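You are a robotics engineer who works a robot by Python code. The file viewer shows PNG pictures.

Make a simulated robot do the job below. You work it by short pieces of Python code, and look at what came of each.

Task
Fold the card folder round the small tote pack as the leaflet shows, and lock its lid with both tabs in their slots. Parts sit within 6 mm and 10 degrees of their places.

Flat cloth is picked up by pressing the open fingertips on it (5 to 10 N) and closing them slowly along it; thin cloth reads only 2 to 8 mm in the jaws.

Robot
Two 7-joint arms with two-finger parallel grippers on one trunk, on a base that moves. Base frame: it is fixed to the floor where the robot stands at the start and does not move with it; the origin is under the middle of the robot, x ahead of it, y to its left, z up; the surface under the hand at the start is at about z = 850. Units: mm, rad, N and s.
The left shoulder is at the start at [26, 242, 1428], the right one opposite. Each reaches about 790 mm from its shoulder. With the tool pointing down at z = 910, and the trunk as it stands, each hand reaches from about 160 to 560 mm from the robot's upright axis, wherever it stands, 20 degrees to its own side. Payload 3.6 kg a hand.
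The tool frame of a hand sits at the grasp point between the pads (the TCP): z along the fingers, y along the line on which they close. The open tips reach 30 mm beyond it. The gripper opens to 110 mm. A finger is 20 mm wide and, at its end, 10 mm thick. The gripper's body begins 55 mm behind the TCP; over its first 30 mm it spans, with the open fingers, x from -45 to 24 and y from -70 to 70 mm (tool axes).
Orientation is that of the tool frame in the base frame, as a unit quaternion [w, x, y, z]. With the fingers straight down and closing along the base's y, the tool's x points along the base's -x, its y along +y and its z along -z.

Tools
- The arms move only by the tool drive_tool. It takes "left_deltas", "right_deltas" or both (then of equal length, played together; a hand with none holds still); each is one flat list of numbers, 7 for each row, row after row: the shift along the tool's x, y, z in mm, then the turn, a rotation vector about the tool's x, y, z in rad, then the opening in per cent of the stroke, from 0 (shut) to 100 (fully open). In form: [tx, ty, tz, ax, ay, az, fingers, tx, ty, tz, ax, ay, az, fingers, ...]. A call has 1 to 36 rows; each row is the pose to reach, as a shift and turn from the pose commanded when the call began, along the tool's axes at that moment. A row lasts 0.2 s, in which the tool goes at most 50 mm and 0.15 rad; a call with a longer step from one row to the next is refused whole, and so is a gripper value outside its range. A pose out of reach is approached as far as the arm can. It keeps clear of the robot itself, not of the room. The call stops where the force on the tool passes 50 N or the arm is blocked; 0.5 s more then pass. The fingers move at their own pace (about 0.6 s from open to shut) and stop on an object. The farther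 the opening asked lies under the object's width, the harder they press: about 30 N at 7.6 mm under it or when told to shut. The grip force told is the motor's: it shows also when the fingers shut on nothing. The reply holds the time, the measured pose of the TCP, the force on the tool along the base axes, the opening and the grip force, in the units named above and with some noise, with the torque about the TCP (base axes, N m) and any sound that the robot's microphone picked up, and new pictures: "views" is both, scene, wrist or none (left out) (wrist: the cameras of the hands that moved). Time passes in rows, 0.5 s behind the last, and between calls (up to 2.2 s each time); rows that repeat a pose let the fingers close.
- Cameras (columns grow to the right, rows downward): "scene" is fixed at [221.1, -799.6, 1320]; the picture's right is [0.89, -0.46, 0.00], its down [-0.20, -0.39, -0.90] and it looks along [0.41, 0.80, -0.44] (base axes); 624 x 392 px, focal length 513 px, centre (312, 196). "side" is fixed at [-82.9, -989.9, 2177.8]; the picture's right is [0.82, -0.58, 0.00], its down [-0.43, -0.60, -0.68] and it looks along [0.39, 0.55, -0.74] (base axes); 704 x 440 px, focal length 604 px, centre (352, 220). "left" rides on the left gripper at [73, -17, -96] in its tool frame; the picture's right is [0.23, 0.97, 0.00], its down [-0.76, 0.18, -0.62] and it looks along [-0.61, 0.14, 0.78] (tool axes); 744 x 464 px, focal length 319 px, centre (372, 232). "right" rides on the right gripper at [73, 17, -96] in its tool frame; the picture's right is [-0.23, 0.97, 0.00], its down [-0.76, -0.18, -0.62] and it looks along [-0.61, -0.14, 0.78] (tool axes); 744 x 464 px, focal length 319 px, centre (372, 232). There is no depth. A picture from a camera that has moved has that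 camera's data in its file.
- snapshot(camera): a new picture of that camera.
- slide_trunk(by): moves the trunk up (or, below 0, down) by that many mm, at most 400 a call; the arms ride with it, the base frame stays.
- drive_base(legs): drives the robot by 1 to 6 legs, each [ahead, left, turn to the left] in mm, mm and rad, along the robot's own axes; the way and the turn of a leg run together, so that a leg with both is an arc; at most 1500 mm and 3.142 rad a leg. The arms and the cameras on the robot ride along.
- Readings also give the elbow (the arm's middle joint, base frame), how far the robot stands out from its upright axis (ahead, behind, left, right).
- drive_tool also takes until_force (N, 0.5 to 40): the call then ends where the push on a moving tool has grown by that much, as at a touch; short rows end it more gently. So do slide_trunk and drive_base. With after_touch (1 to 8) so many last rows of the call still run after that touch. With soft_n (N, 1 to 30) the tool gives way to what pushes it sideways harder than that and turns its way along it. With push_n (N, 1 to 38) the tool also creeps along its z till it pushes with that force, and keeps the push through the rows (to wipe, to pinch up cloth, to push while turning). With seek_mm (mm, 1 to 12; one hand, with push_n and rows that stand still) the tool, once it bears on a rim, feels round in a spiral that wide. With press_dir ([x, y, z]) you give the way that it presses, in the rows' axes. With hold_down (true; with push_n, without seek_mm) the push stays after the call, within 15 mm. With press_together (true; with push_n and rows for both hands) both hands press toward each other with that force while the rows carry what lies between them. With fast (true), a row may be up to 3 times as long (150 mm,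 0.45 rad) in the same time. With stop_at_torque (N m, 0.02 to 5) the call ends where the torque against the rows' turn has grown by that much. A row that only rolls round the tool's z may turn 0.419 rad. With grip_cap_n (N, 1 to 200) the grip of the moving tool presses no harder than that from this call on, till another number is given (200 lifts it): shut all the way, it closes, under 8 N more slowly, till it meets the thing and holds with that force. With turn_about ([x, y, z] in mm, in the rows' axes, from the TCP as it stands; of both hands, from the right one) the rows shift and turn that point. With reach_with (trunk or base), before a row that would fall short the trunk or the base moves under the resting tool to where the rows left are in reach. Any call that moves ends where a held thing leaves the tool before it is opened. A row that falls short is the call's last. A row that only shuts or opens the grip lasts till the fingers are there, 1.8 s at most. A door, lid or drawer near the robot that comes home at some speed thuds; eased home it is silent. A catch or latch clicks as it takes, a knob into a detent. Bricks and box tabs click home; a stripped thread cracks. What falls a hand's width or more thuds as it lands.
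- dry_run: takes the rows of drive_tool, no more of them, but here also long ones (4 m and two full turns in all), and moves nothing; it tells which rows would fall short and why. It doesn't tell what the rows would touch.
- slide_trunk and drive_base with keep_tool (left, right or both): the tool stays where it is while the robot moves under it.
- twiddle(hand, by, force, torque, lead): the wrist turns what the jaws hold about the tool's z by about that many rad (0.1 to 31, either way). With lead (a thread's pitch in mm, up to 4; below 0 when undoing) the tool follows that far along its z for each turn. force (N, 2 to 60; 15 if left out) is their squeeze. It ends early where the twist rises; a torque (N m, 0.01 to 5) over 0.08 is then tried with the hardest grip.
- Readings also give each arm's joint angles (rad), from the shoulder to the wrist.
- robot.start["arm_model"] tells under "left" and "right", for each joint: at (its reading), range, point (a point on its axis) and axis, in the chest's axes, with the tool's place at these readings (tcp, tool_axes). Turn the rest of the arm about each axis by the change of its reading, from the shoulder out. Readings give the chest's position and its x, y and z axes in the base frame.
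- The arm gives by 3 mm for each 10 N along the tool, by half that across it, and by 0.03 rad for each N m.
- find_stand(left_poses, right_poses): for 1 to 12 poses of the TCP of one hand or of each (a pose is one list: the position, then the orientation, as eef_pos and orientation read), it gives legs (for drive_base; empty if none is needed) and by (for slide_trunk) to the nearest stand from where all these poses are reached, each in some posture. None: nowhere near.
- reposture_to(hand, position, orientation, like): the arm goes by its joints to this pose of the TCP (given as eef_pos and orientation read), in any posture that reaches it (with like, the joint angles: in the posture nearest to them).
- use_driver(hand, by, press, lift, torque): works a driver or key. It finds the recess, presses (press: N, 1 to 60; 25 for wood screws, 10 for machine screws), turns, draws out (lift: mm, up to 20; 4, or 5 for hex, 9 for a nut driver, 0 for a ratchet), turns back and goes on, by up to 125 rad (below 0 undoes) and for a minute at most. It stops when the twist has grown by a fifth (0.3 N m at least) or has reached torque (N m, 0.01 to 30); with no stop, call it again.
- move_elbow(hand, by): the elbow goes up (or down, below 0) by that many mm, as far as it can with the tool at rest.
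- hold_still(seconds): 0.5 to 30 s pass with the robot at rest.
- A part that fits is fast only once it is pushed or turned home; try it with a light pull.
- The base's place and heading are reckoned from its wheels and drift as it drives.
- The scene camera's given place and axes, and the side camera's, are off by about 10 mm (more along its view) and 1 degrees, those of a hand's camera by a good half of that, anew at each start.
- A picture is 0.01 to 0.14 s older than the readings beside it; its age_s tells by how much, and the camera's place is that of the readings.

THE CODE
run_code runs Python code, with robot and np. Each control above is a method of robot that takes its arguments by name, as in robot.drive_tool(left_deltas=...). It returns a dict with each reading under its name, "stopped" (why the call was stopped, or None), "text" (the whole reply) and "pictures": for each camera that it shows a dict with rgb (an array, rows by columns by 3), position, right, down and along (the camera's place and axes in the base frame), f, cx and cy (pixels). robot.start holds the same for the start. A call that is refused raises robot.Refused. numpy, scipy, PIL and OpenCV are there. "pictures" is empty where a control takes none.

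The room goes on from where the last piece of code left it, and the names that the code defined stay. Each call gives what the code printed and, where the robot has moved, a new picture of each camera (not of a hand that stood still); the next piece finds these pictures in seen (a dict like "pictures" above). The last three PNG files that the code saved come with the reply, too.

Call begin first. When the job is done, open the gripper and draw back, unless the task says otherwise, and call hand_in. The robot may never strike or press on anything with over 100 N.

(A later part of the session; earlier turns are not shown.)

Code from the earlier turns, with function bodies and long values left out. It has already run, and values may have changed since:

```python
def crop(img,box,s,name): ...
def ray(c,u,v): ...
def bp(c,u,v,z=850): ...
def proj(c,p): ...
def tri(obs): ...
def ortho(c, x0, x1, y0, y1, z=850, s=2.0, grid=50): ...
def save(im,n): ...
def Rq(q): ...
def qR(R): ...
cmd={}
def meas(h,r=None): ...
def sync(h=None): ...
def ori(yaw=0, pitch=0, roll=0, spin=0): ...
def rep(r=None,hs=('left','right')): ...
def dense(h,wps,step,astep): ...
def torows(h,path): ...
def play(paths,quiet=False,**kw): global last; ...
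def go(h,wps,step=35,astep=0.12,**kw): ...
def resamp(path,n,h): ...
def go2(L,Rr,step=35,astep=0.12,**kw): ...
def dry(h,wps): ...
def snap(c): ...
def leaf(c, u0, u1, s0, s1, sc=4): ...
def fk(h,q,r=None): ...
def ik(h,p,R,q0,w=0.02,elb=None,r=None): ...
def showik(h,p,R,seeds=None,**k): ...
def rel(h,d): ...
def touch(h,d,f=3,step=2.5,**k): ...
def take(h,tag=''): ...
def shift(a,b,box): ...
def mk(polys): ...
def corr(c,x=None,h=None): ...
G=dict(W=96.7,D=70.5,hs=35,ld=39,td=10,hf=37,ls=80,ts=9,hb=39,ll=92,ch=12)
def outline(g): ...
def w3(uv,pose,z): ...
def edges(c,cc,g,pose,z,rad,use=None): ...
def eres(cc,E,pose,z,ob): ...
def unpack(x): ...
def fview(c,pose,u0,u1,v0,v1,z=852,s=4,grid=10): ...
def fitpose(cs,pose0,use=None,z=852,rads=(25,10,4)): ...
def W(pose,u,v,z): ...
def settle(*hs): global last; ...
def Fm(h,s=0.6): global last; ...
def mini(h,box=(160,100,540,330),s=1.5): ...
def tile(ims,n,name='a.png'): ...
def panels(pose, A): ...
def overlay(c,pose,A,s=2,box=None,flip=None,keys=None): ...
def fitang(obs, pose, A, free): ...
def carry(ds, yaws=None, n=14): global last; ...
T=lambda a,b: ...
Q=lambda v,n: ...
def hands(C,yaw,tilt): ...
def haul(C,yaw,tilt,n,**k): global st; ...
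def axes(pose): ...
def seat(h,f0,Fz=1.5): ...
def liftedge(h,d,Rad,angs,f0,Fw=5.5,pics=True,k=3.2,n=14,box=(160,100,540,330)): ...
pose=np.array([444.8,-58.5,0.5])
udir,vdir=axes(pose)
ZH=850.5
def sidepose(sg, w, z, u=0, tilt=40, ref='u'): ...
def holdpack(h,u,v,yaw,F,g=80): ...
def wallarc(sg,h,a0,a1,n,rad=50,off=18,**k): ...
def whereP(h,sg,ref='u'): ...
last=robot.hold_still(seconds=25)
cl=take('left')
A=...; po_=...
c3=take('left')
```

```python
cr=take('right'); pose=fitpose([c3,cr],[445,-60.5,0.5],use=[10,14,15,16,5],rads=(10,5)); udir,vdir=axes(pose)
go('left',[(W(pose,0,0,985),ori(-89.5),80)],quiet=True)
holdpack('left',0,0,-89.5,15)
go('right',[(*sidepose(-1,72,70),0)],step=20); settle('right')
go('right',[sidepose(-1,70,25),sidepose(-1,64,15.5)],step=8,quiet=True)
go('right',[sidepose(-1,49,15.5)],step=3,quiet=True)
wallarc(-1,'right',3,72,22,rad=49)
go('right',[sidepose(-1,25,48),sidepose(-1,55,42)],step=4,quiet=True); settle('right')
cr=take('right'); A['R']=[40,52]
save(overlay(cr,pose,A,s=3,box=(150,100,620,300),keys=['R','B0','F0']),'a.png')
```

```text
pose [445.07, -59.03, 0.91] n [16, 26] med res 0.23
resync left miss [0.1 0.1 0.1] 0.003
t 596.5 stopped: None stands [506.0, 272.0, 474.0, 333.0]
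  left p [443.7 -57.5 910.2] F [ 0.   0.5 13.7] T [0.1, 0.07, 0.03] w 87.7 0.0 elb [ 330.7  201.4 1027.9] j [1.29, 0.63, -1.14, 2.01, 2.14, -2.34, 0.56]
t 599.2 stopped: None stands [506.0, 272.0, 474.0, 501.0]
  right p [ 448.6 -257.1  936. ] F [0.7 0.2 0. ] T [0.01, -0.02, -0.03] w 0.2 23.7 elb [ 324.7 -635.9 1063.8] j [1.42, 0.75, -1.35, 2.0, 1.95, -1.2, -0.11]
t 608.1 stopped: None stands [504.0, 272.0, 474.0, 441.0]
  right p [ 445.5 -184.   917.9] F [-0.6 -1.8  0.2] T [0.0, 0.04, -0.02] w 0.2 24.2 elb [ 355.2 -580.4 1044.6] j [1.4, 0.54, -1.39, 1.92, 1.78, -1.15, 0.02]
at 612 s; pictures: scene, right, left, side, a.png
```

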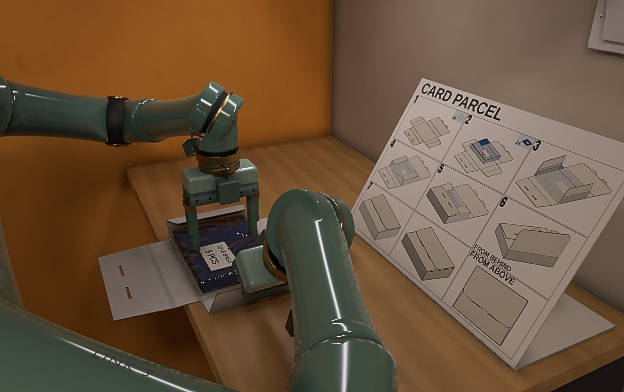

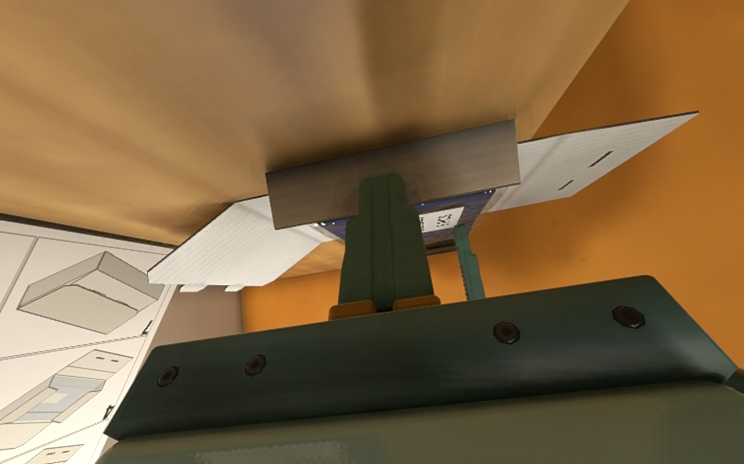

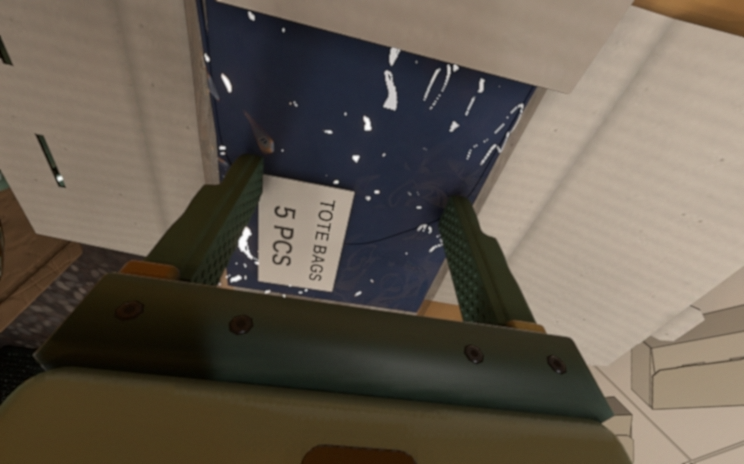

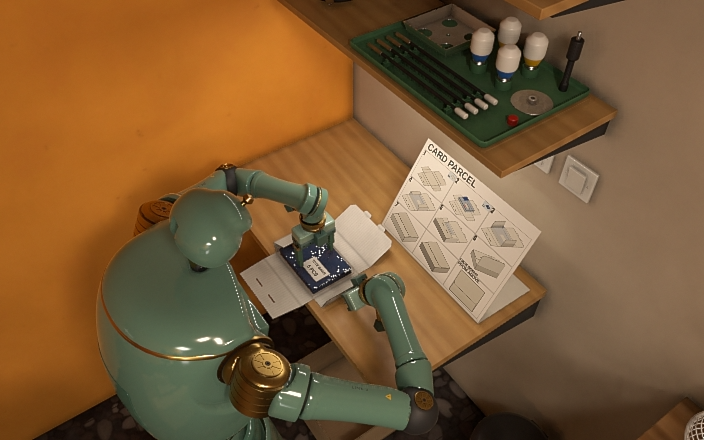

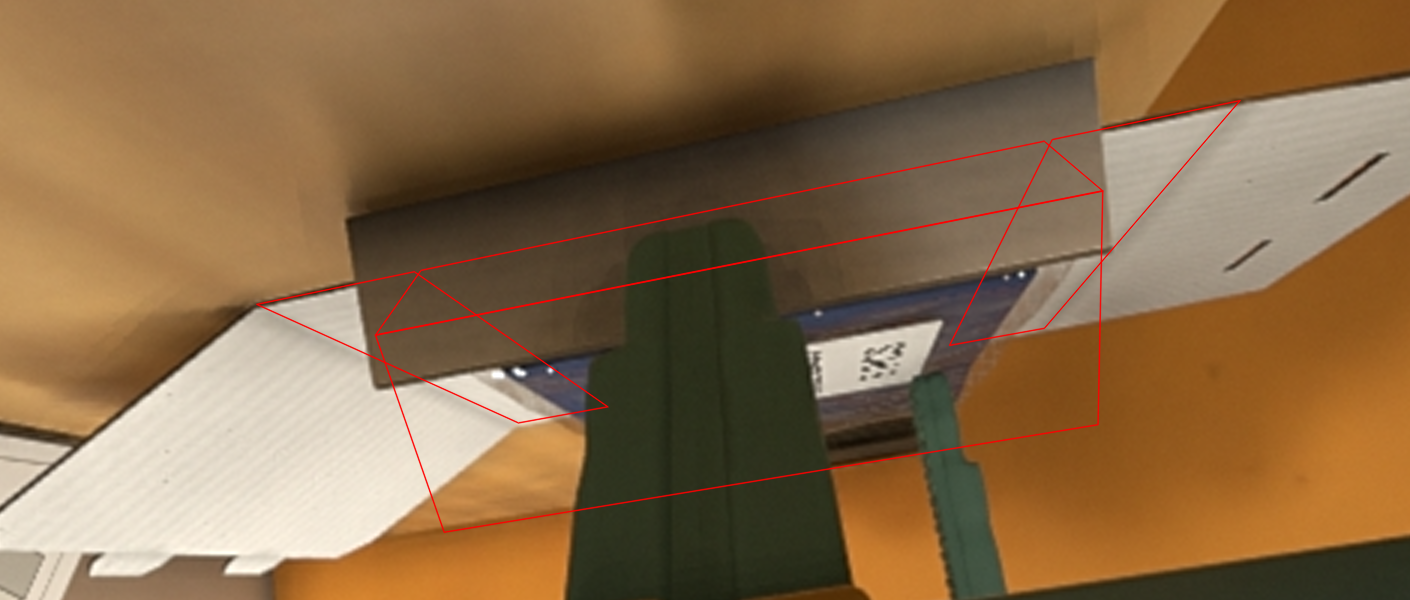

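```python
po_,A=fitang([(cr,'R1',0,514.3,119.3),(cr,'R1',3,265.7,173.3),(cr,'R1',1,520,183.3),(cr,'R1',2,275,229.3)],pose,A,[('R',0),('R',1),('p',0)])
Pn=panels(pose,A)['R1']; top=(Pn[1]+Pn[2])/2; bot=(Pn[0]+Pn[3])/2; dirn=(top-bot)/np.linalg.norm(top-bot); print(top,bot,dirn)
tilt=90-sum(A['R']); oG=ori(pose[2],0,tilt); print(oG.apply([0,0,1]))
tipg=top-dirn*20
dry('right',[sidepose(-1,70,90),(tipg+dirn*75,oG),(tipg+dirn*30,oG)])
```

```text
fit {('R', 0): 1.6, ('R', 1): 67.1, ('p', 0): 444.4} res [-0.8  0.8  1.1  0.4 -0.8 -0.5  0.9 -0.3]
[ 447.4 -208.6  891.3] [ 447.2 -193.3  852. ] [ 0.  -0.4  0.9]
[-0.   0.4 -0.9]
every row is in reach
at 612 s; pictures: scene, side
```

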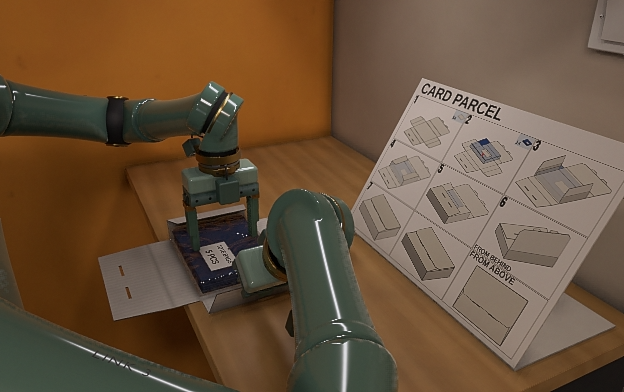

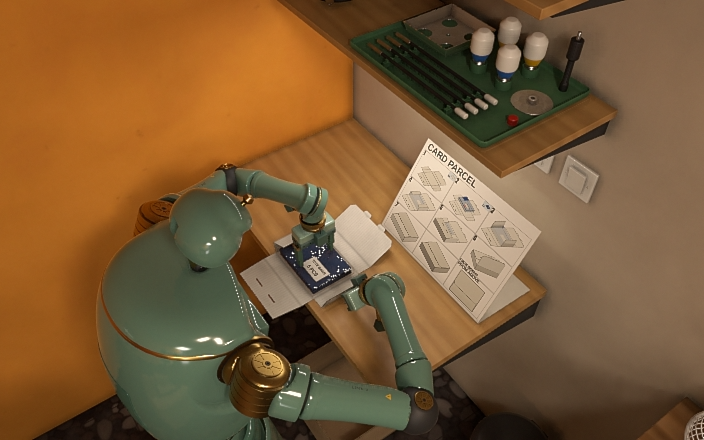

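```python
sync('left'); go('left',[(rel('left',[0,0,20]),)],quiet=True)
holdpack('left',0,28,-89.5,15)
go('right',[sidepose(-1,70,90),(tipg+dirn*80,oG,30)],step=25,quiet=True); settle('right')
go('right',[(tipg+dirn*30,oG,30)],step=6)
```

```text
resync left miss [0.1 0.  0.1] 0.0
t 616.1 stopped: None stands [505.0, 272.0, 495.0, 488.0]
  left p [445.5 -30.9 910.4] F [ 0.4 -1.3 12.7] T [0.06, 0.14, 0.02] w 87.7 0.1 elb [ 313.3  217.6 1033.4] j [1.27, 0.7, -1.11, 2.03, 2.15, -2.33, 0.5]
t 622.4 stopped: None stands [505.0, 272.0, 495.0, 415.0]
  right p [ 445.9 -209.7  900.8] F [-0.5 -0.5 -0.4] T [-0.01, 0.01, 0.0] w 32.8 0.0 elb [ 377.6 -559.8 1119.5] j [1.7, 0.46, -1.7, 1.88, 1.89, -1.26, 1.75]
at 622 s; pictures: scene, right, left, side
```

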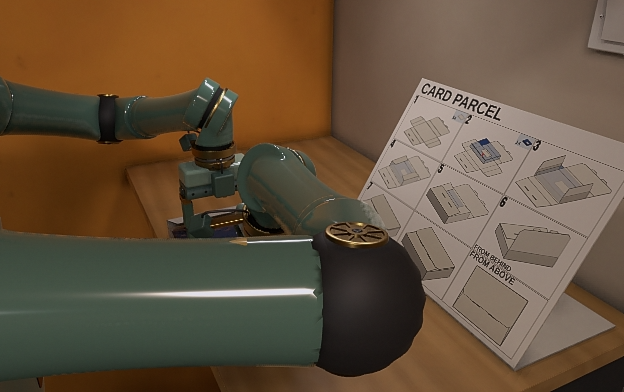

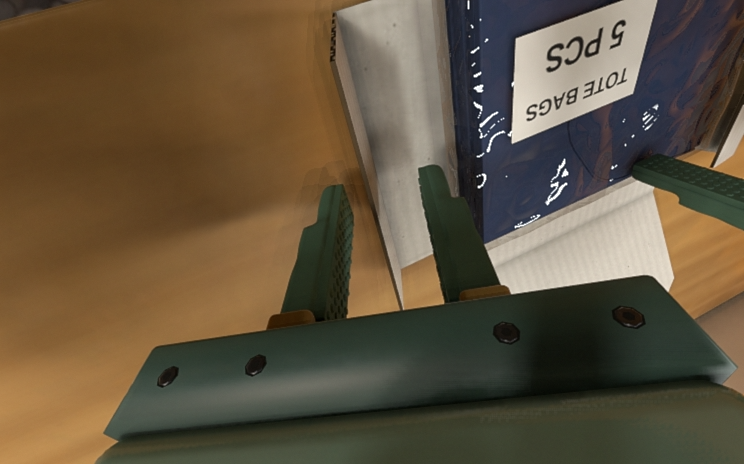

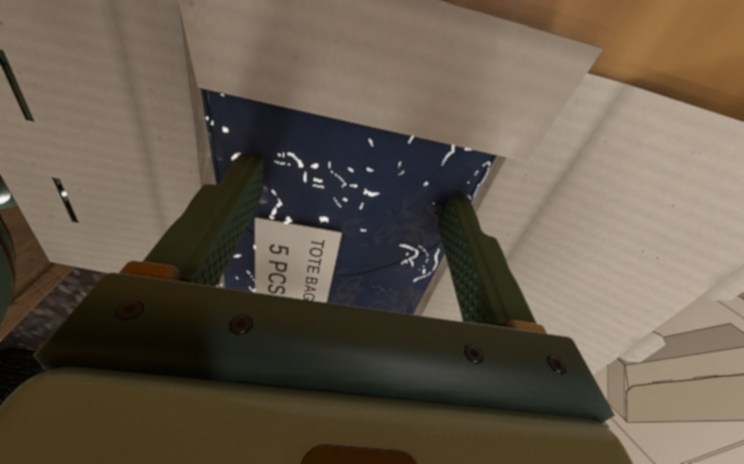

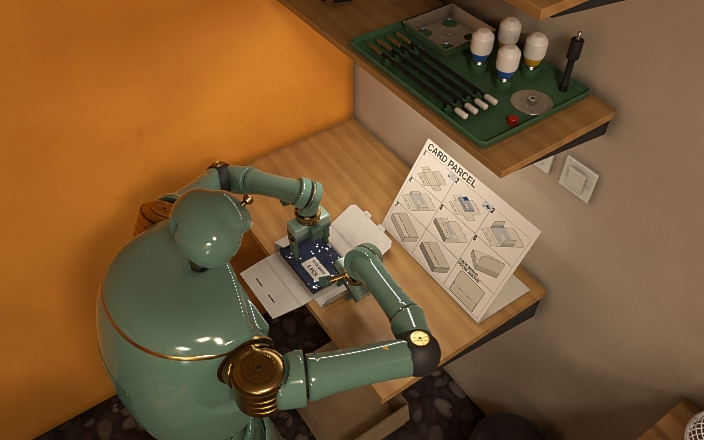

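```python
p=cmd['right'][0].copy()
go('right',[(p,None,8),(p,None,0)]+[(p,None,0)]*3,grip_cap_n=10)
def pinchR(al,ph,s=52):
    a,f=np.radians([al,ph]); w=35.5*np.cos(a)+s*np.cos(f); z=35.5*np.sin(a)+s*np.sin(f)
    return W(pose,0,-(G['W']+w),851+z),ori(pose[2],0,90-ph)
off=p-pinchR(1.6,68.7)[0]; print(off)
def pr_(al,ph): a,b=pinchR(al,ph); return (a+off,b,0)
go('right',[pr_(a,68.7+(a-1.6)*0.4) for a in np.linspace(3,28,10)])
go('right',[pr_(a,68.7+(a-1.6)*0.4) for a in np.linspace(30,58,11)])
```

```text
t 625.2 stopped: None stands [505.0, 272.0, 495.0, 414.0]
  right p [ 446.3 -210.4  901.2] F [-0.7 -3.4 -0.3] T [-0.15, -0.01, -0.03] w 1.1 29.9 elb [ 381.4 -558.5 1118.5] j [1.7, 0.46, -1.7, 1.88, 1.89, -1.27, 1.76]
[ 0.  -0.1  0.2]
t 627.7 stopped: None stands [505.0, 272.0, 495.0, 366.0]
  right p [ 446.4 -197.7  918.1] F [-1.  -2.1 -2.4] T [-0.13, -0.05, -0.03] w 1.1 30.3 elb [ 393.8 -513.4 1155.8] j [1.83, 0.3, -1.76, 1.8, 2.04, -1.44, 1.88]
t 630.1 stopped: None stands [505.0, 272.0, 495.0, 308.0]
  right p [ 445.7 -175.1  931.4] F [-0.2 -0.1 -3.6] T [-0.06, 0.04, -0.08] w 1.1 30.5 elb [ 395.7 -448.3 1188.1] j [1.94, 0.1, -1.83, 1.64, 2.22, -1.61, 1.96]
at 630 s; pictures: scene, right, side
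```

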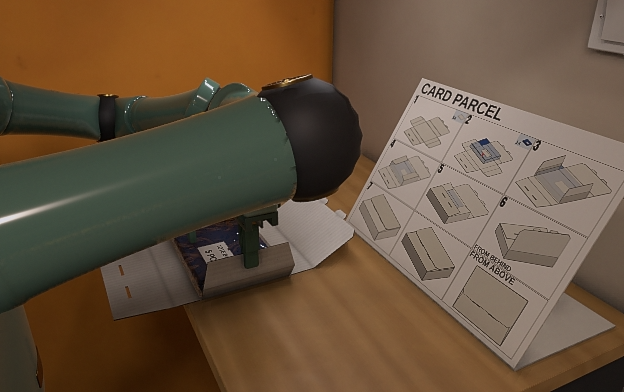

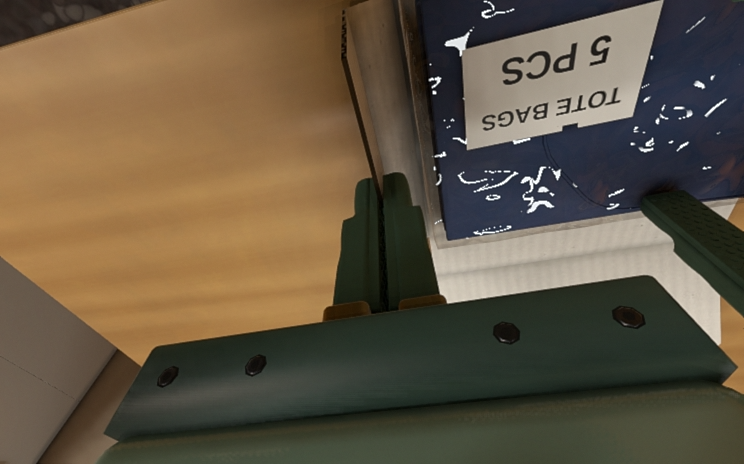

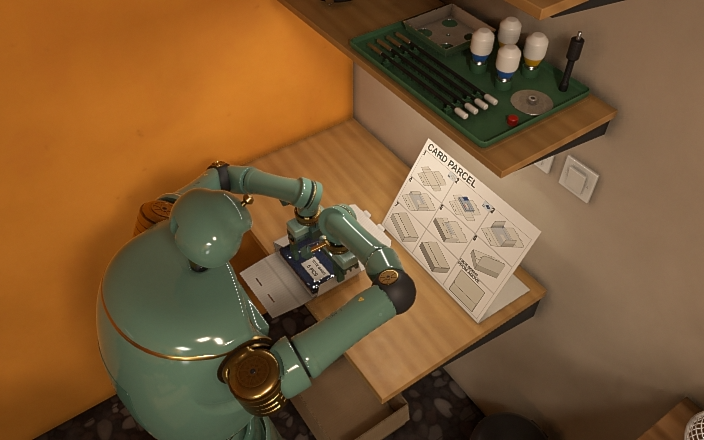

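```python
p=cmd['right'][0].copy()
go('right',[(p-vdir*3,None,12),(p-vdir*8,None,25),(p-vdir*13,None,40),(p-vdir*15,None,45),(p-vdir*15+[0,0,50],None,45)],step=8,grip_cap_n=200,quiet=True)
go('right',[(*sidepose(-1,70,90),0),sidepose(-1,60,42)],step=25,quiet=True); settle('right')
cr=take('right'); A['R']=[35,50]
save(overlay(cr,pose,A,s=3,box=(150,100,620,300),keys=['R','B0','F0']),'a.png')
```

```text
at 637 s; pictures: scene, right, side, a.png
```

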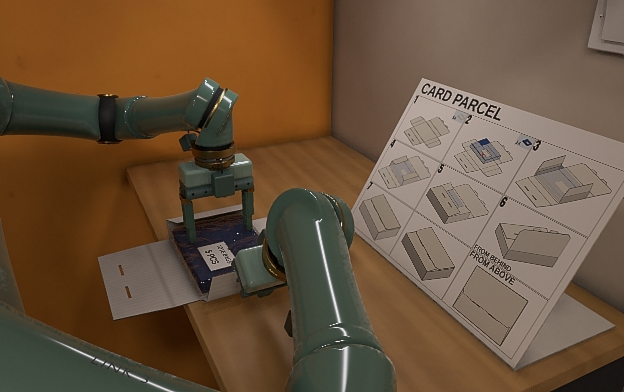

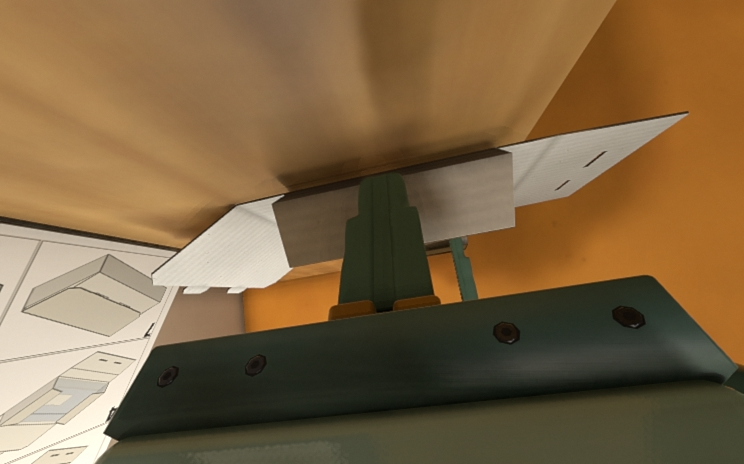

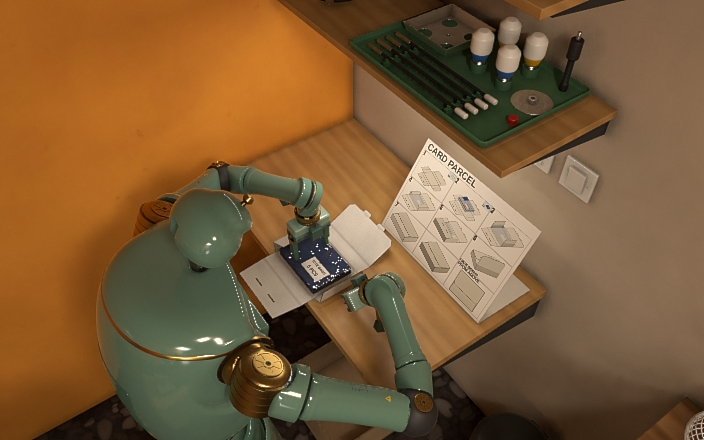

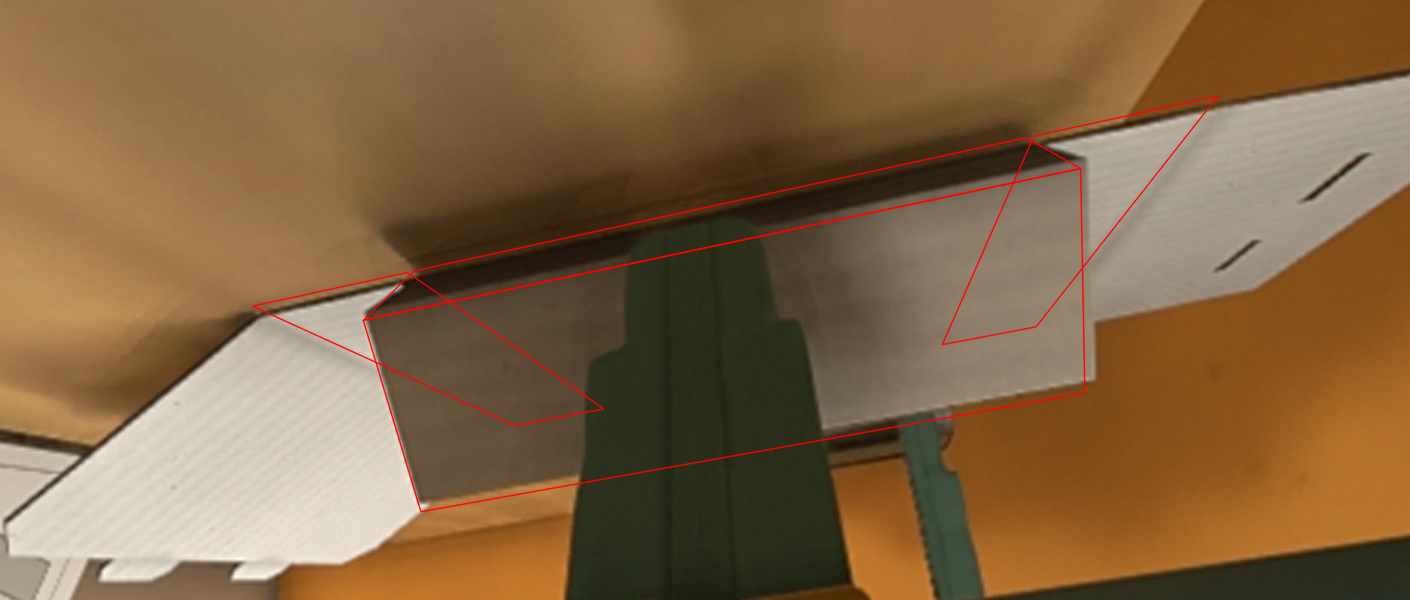

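```python
sp=lambda w,z:sidepose(-1,w,z,tilt=30)
go('right',[sp(48,20),sp(42,11.5),sp(27,11.5)],step=3,quiet=True)
path=[sp(35.5*np.cos(a)-3.5,35.5*np.sin(a)-5.5) for a in np.radians(np.linspace(31,62,8))]+[sp(29*np.cos(a),29*np.sin(a)) for a in np.radians(np.linspace(66,82,5))]
go('right',path)
go('right',[sp(-10,29.5)],step=1,until_force=6); whereP('right',-1)
cR1=take('right')
go('right',[sp(12,27),sp(40,27),sidepose(-1,60,42)],step=4,quiet=True); settle('right')
cr=take('right'); A['R']=[65,50]
save(overlay(cr,pose,A,s=3,box=(150,100,620,300),keys=['R']),'a.png')
```

```text
t 644.0 stopped: None stands [505.0, 272.0, 495.0, 414.0]
  right p [ 447.5 -185.6  897.7] F [-0.1 -2.7 -0.5] T [-0.07, -0.03, -0.03] w 0.0 23.0 elb [ 364.  -556.3 1051.9] j [1.44, 0.46, -1.44, 1.87, 1.78, -1.33, 0.14]
resync right miss [-0.4 10.5  1.8] 0.005
t 646.3 stopped: stopped in row 9 (right hand): the force on the tool changed by as much as was asked; the commanded pose now lies on the row's line, as far along as the tool got stands [505.0, 272.0, 495.0, 409.0]
  right p [ 447.3 -181.9  899.2] F [ 0.2 -2.5 -0.9] T [-0.07, 0.0, 0.01] w 0.0 23.3 elb [ 369.3 -551.4 1052.1] j [1.45, 0.44, -1.44, 1.85, 1.78, -1.33, 0.15]
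w 0.5 z 27.6
at 651 s; pictures: scene, side, a.png
```

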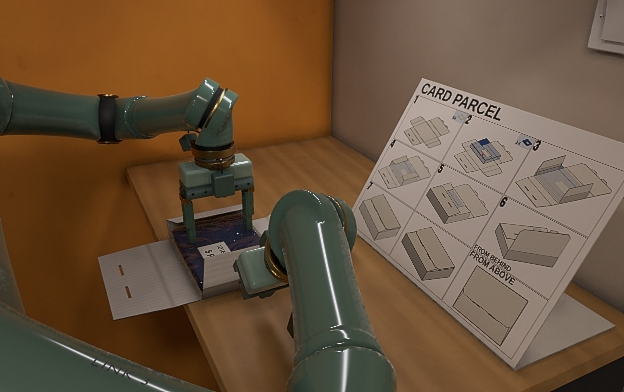

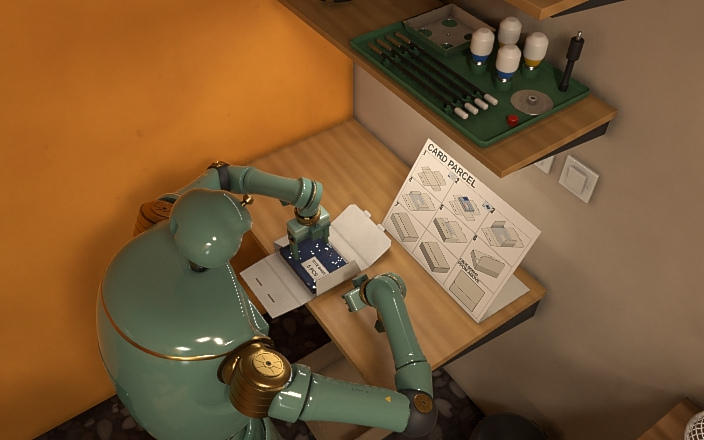

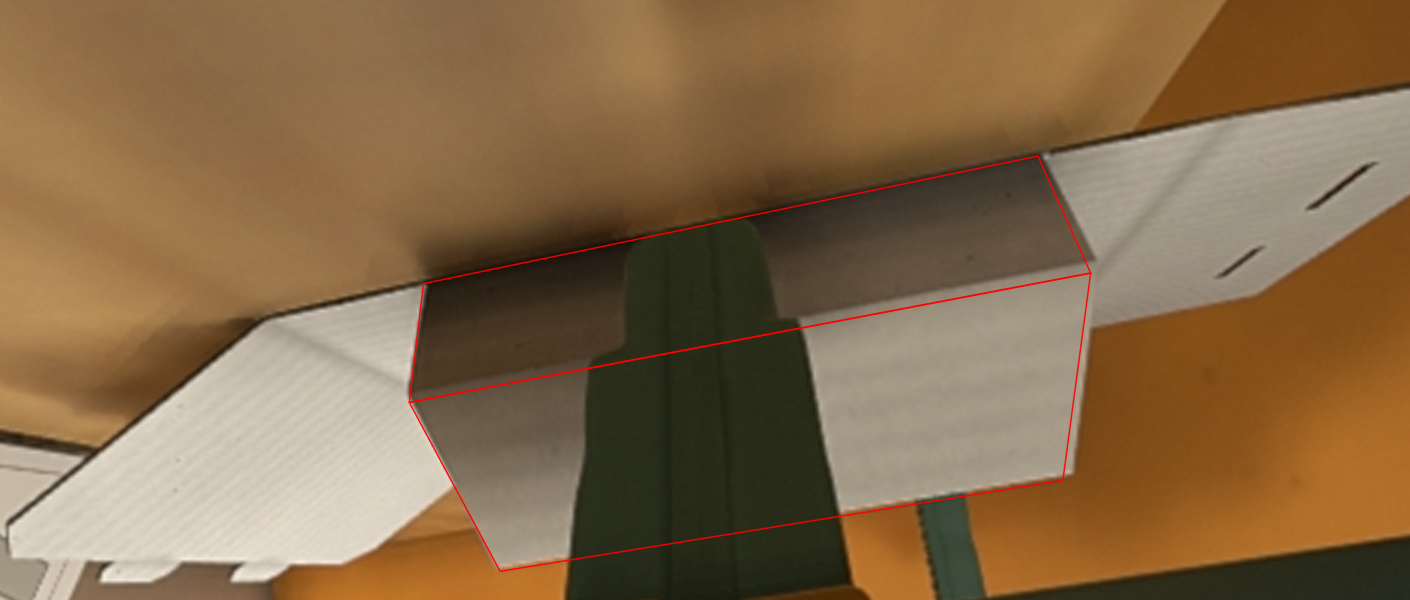

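```python
q=lambda x,y:(150+x/3,100+y/3)
_,A=fitang([(cr,'R0',0,*q(1041,155)),(cr,'R0',3,*q(423,284)),(cr,'R1',0,*q(1093,264)),(cr,'R1',3,*q(412,395)),(cr,'R1',1,*q(1073,474)),(cr,'R1',2,*q(501,568))],pose,A,[('R',0),('R',1),('p',0),('p',1)])
go('right',[sp(30,22),sp(16,25),sp(6,28),sp(-1.5,29)],step=2); whereP('right',-1)
for i in range(2): print(Fm('right',30))
go('right',[sp(12,27),sp(40,27),sidepose(-1,60,42)],step=4,quiet=True); settle('right')
cr=take('right'); A['R'][0]=72
save(overlay(cr,pose,A,s=3,box=(150,100,620,300),keys=['R']),'a.png')
```

```text
fit {('R', 0): 61.3, ('R', 1): 52.1, ('p', 0): 444.2, ('p', 1): -58.8} res [ 0.3  0.2  1.5 -0.2  1.2  0.2 -1.   0.3 -1.1  0.5 -0.6  0.1]
t 658.4 stopped: None stands [505.0, 272.0, 495.0, 410.0]
  right p [ 448.7 -181.8  900.2] F [ 0.1 -2.3 -0.1] T [-0.07, -0.01, 0.0] w 0.0 23.3 elb [ 370.  -554.4 1051. ] j [1.45, 0.44, -1.44, 1.86, 1.78, -1.33, 0.16]
w 0.4 z 28.8
[ 0.2 -1.   0. ]
[ 0.3 -1.8 -0.3]
at 723 s; pictures: scene, right, side, a.png
```

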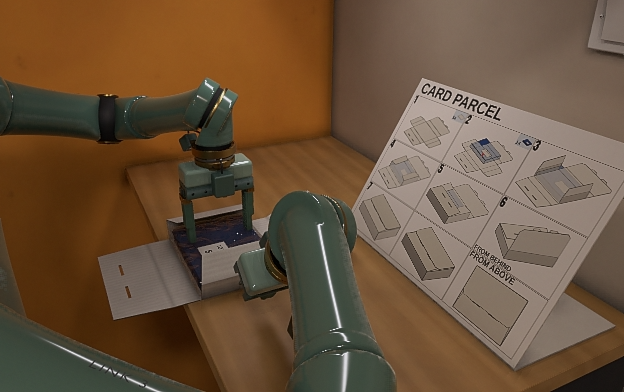

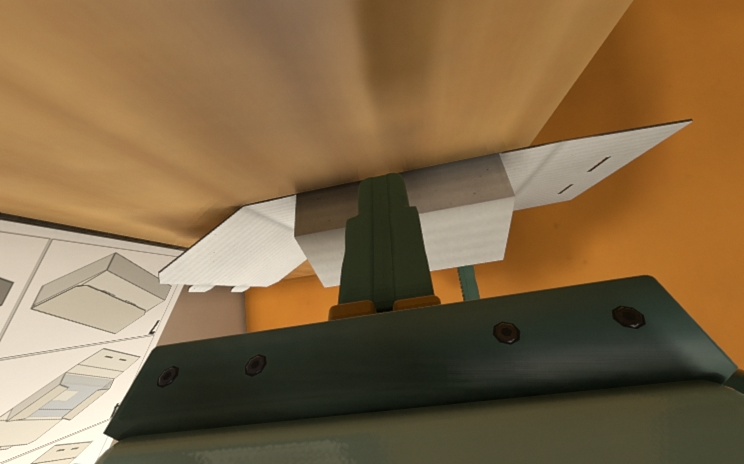

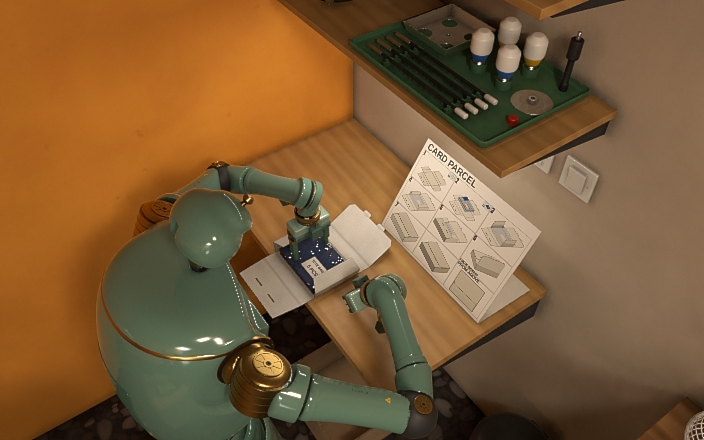

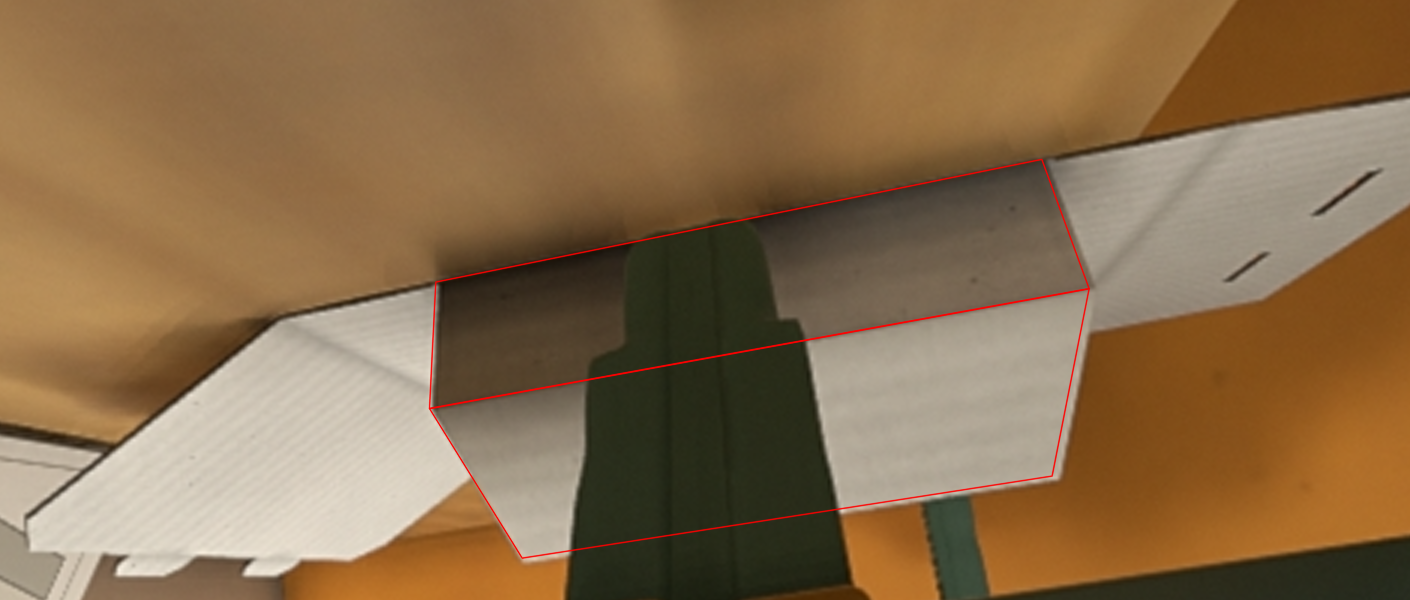

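```python
go('right',[sp(30,24),sp(12,27),sp(-1.5,29)],step=3,quiet=True)
for w in (-3,-4.5,-6,-7.5,-9,-10.5):
    go('right',[sp(w,29)],step=0.8,quiet=True); F=Fm('right',1); print(w,F,end=' '); whereP('right',-1)
    if F[1]<-6: break
cR1=take('right'); cl=take('left'); A['R'][0]=95
save(overlay(cR1,pose,A,s=2,box=(100,50,700,330),keys=['R']),'a.png')
```

```text
-3 [-1.3 -8.4  1.2] w -0.6 z 28.6
at 730 s; pictures: scene, right, side, a.png
```

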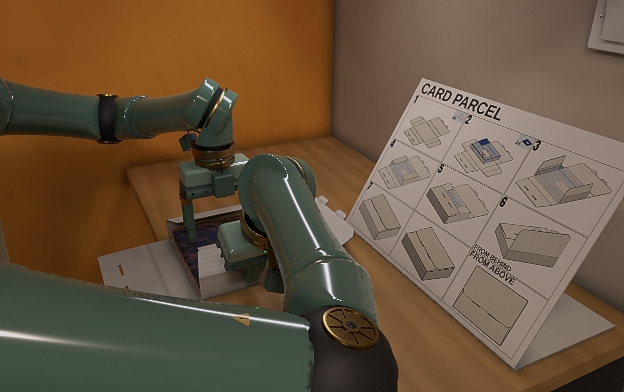

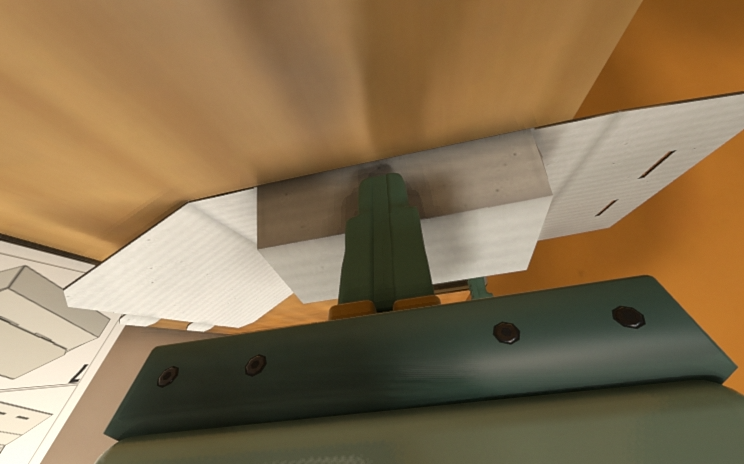

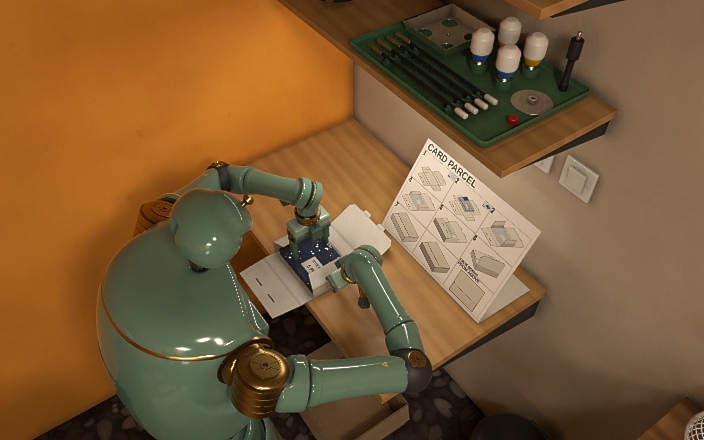

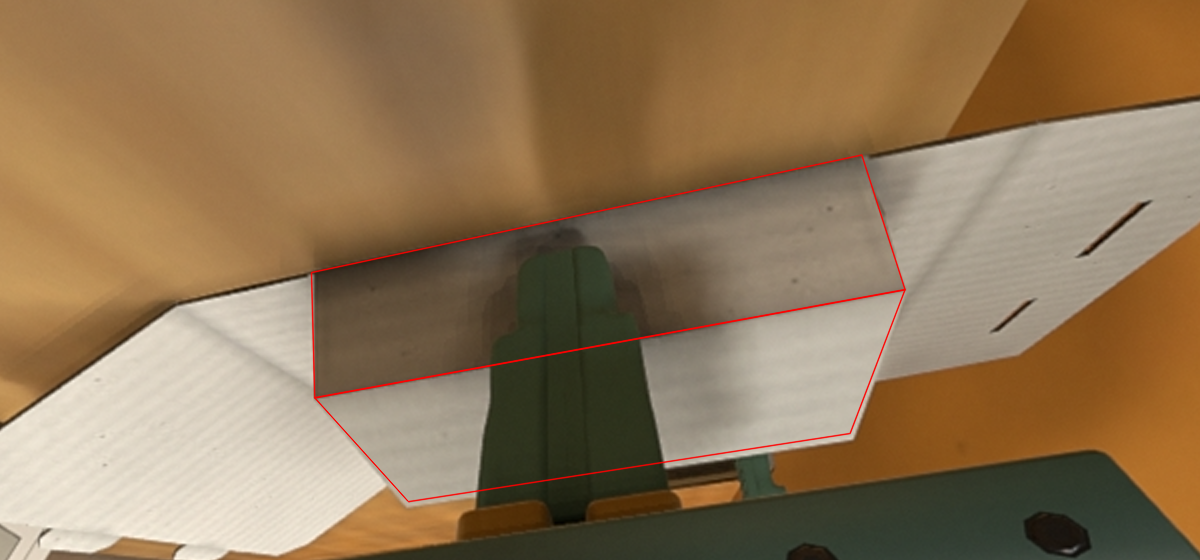

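```python
go('right',[sp(-2.3,29)],step=0.8,quiet=True)
for i in range(2): print(Fm('right',30))
go('right',[sp(12,27),sp(30,27),sp(30,75)],step=5,quiet=True); settle('right')
sl=lambda w,z,u=0:sidepose(-1,w,z,u,tilt=30,ref='l')
# lower edge of the tip follows the flap at about 28 mm from its crease
def dustpt(al,ph,s=28,off=1.2):
    a,f=np.radians([al,ph]); return 35.5*np.cos(a)+s*np.cos(f)+off*np.sin(f),35.5*np.sin(a)+s*np.sin(f)-off*np.cos(f)
path=[sl(20,66),sl(4,58)]+[sl(*dustpt(a,f)) for a,f in ((80,150),(84,160),(87,170),(89,178),(90,183))]
go('right',path,step=2.5)
go('right',[sl(-28,27)],step=0.8,until_force=6); whereP('right',-1,'l')
cR1=take('right'); A['R']=[90,97]
save(overlay(cR1,pose,A,s=2,box=(100,50,700,330),keys=['R']),'a.png')
```

```text
[ 0.  -6.4  0. ]
[-0.8 -6.  -0.1]
t 803.3 stopped: None stands [505.0, 272.0, 496.0, 366.0]
  right p [ 446.4 -135.9  920.7] F [-1.4  0.7  1. ] T [0.0, 0.04, 0.0] w 0.0 23.1 elb [ 386.1 -512.1 1063.1] j [1.5, 0.31, -1.45, 1.78, 1.79, -1.34, 0.22]
resync right miss [-1.2 -0.5 -5.8] 0.008
t 805.9 stopped: stopped in row 10 (right hand): the force on the tool changed by as much as was asked; the commanded pose now lies on the row's line, as far along as the tool got stands [505.0, 272.0, 496.0, 366.0]
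  right p [ 447.5 -135.6  914.3] F [ 1.2 -0.8  1.3] T [0.03, -0.04, -0.02] w 0.0 22.9 elb [ 383.7 -514.2 1061.5] j [1.49, 0.31, -1.45, 1.78, 1.78, -1.33, 0.22]
w -28.7 z 32.9
at 806 s; pictures: scene, right, side, a.png
```

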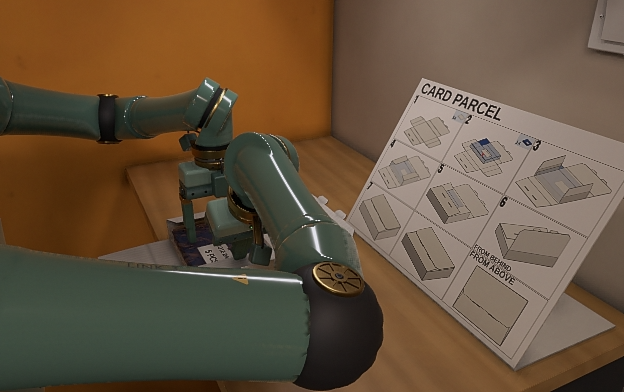

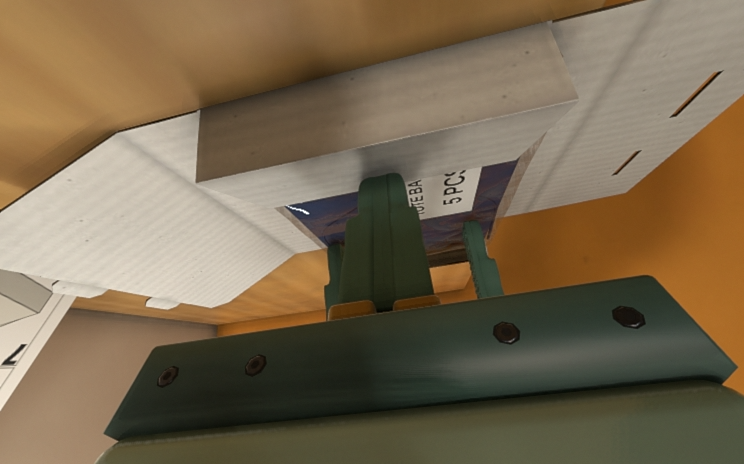

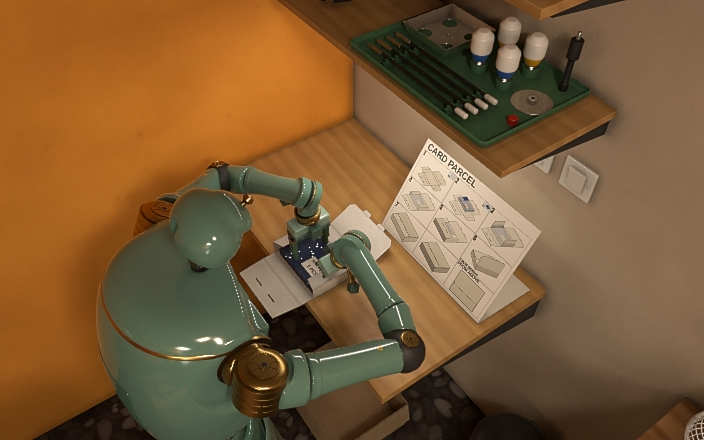

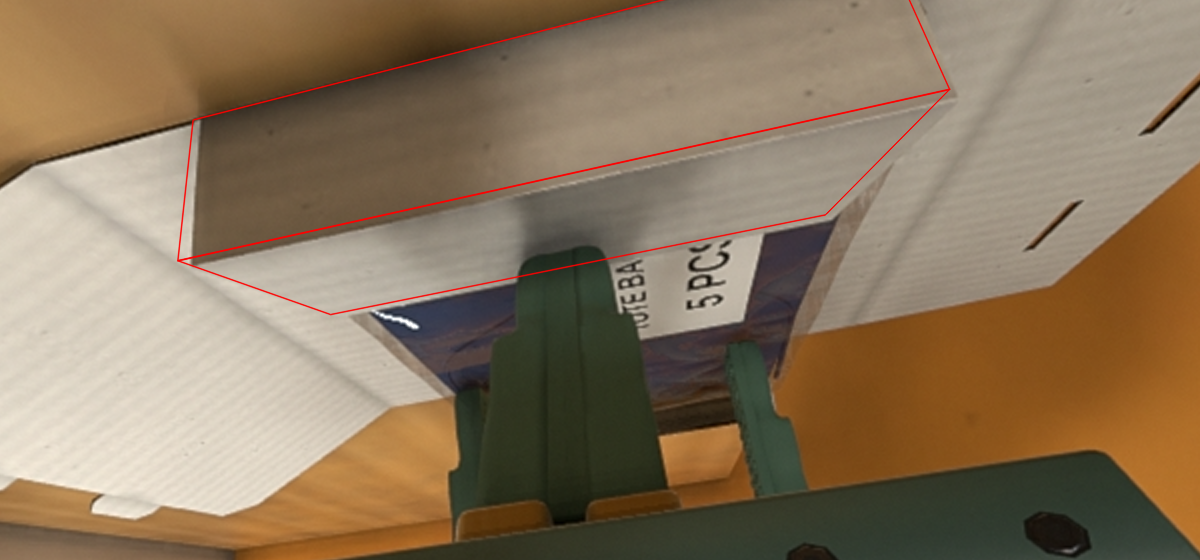

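```python
go('right',[(rel('right',[0,0,-3.5]),)],step=0.7)
sync('left'); go('left',[(rel('left',[0,0,50]),),(*sidepose(1,30,85,tilt=30),0),sidepose(1,32,30,tilt=30)],step=15,quiet=True); settle('left')
spl=lambda w,z:sidepose(1,w,z,tilt=30)
go('left',[spl(15,28),spl(1,29)],step=2,quiet=True)
for w in (-0.5,-2,-3.5,-5,-6.5):
    go('left',[spl(w,29)],step=0.8,quiet=True); F=Fm('left',1); print(w,F,end=' '); whereP('left',1)
    if F[1]>4.5: break
for i in range(3): print(Fm('left',30),last['right_wrist_force'])
```

```text
t 807.0 stopped: None stands [505.0, 272.0, 495.0, 366.0]
  right p [ 447.5 -135.6  914. ] F [-1.7  1.7 10. ] T [0.11, 0.04, -0.02] w 0.0 23.9 elb [ 385.2 -515.5 1060.7] j [1.49, 0.31, -1.45, 1.78, 1.78, -1.33, 0.21]
-0.5 [-0.6  1.2  0.4] w 1.4 z 31.2
-2 [ 0.6  1.  -0.2] w 0.2 z 30.6
-3.5 [-0.4  1.1 -0.3] w -2.3 z 31.0
-5 [0.  1.2 0.5] w -3.1 z 30.4
-6.5 [0.  3.8 1.1] w -3.7 z 31.1
[0.6 2.8 0.4] [-1.1, -1.6, 10.6]
[-0.2  2.3 -0.2] [-0.1, -2.2, 10.0]
[-0.5  2.8 -0.1] [0.4, -2.1, 10.1]
at 913 s; pictures: scene, left, side
```

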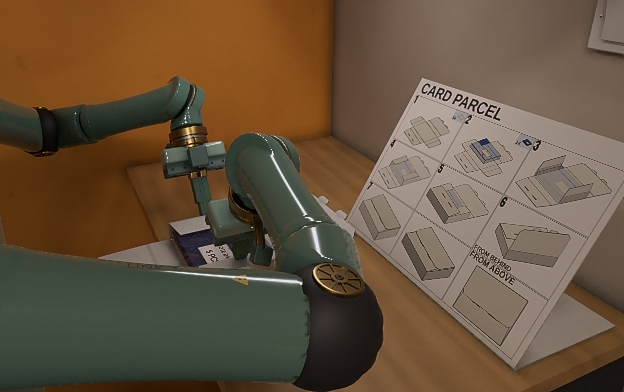

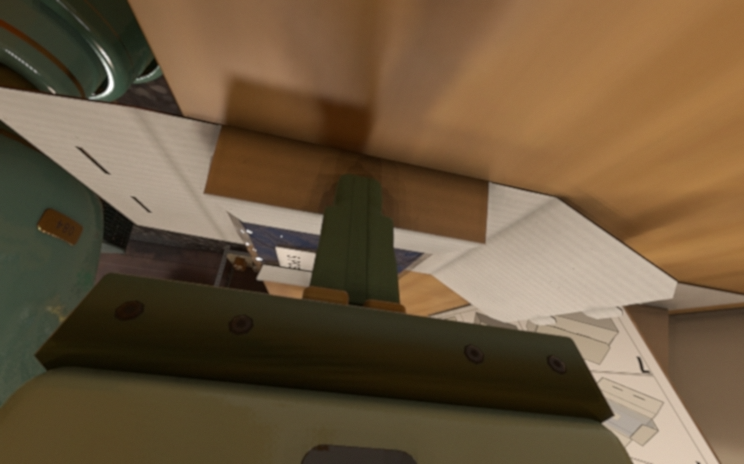

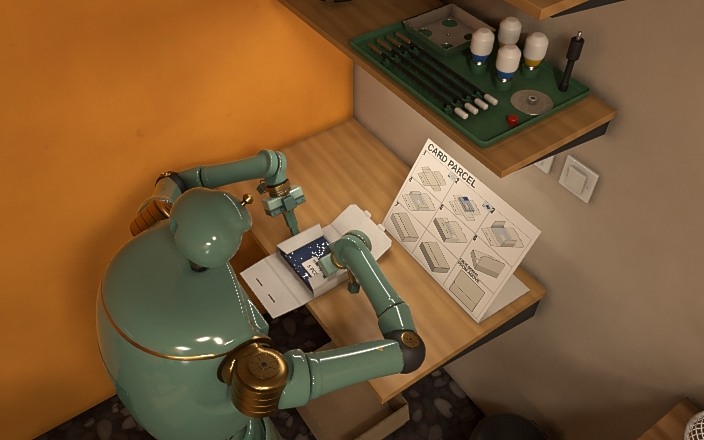

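```python
go2([spl(15,28),spl(35,30),spl(40,90)],[sl(-25,40),sl(-15,62),sl(0,90)],step=4,quiet=True)
go2([([460,110,1020],ori(-60),100)],[([400,-62,975],ori(0,-3),100)],step=25,quiet=True); settle()
cr=take('right'); A['R']=[77,78]; A['L']=[77,88]
save(overlay(cr,pose,A,s=2,box=(50,0,700,300),keys=['R','L','base']),'a.png')
```

```text
at 924 s; pictures: scene, right, left, side, a.png
```

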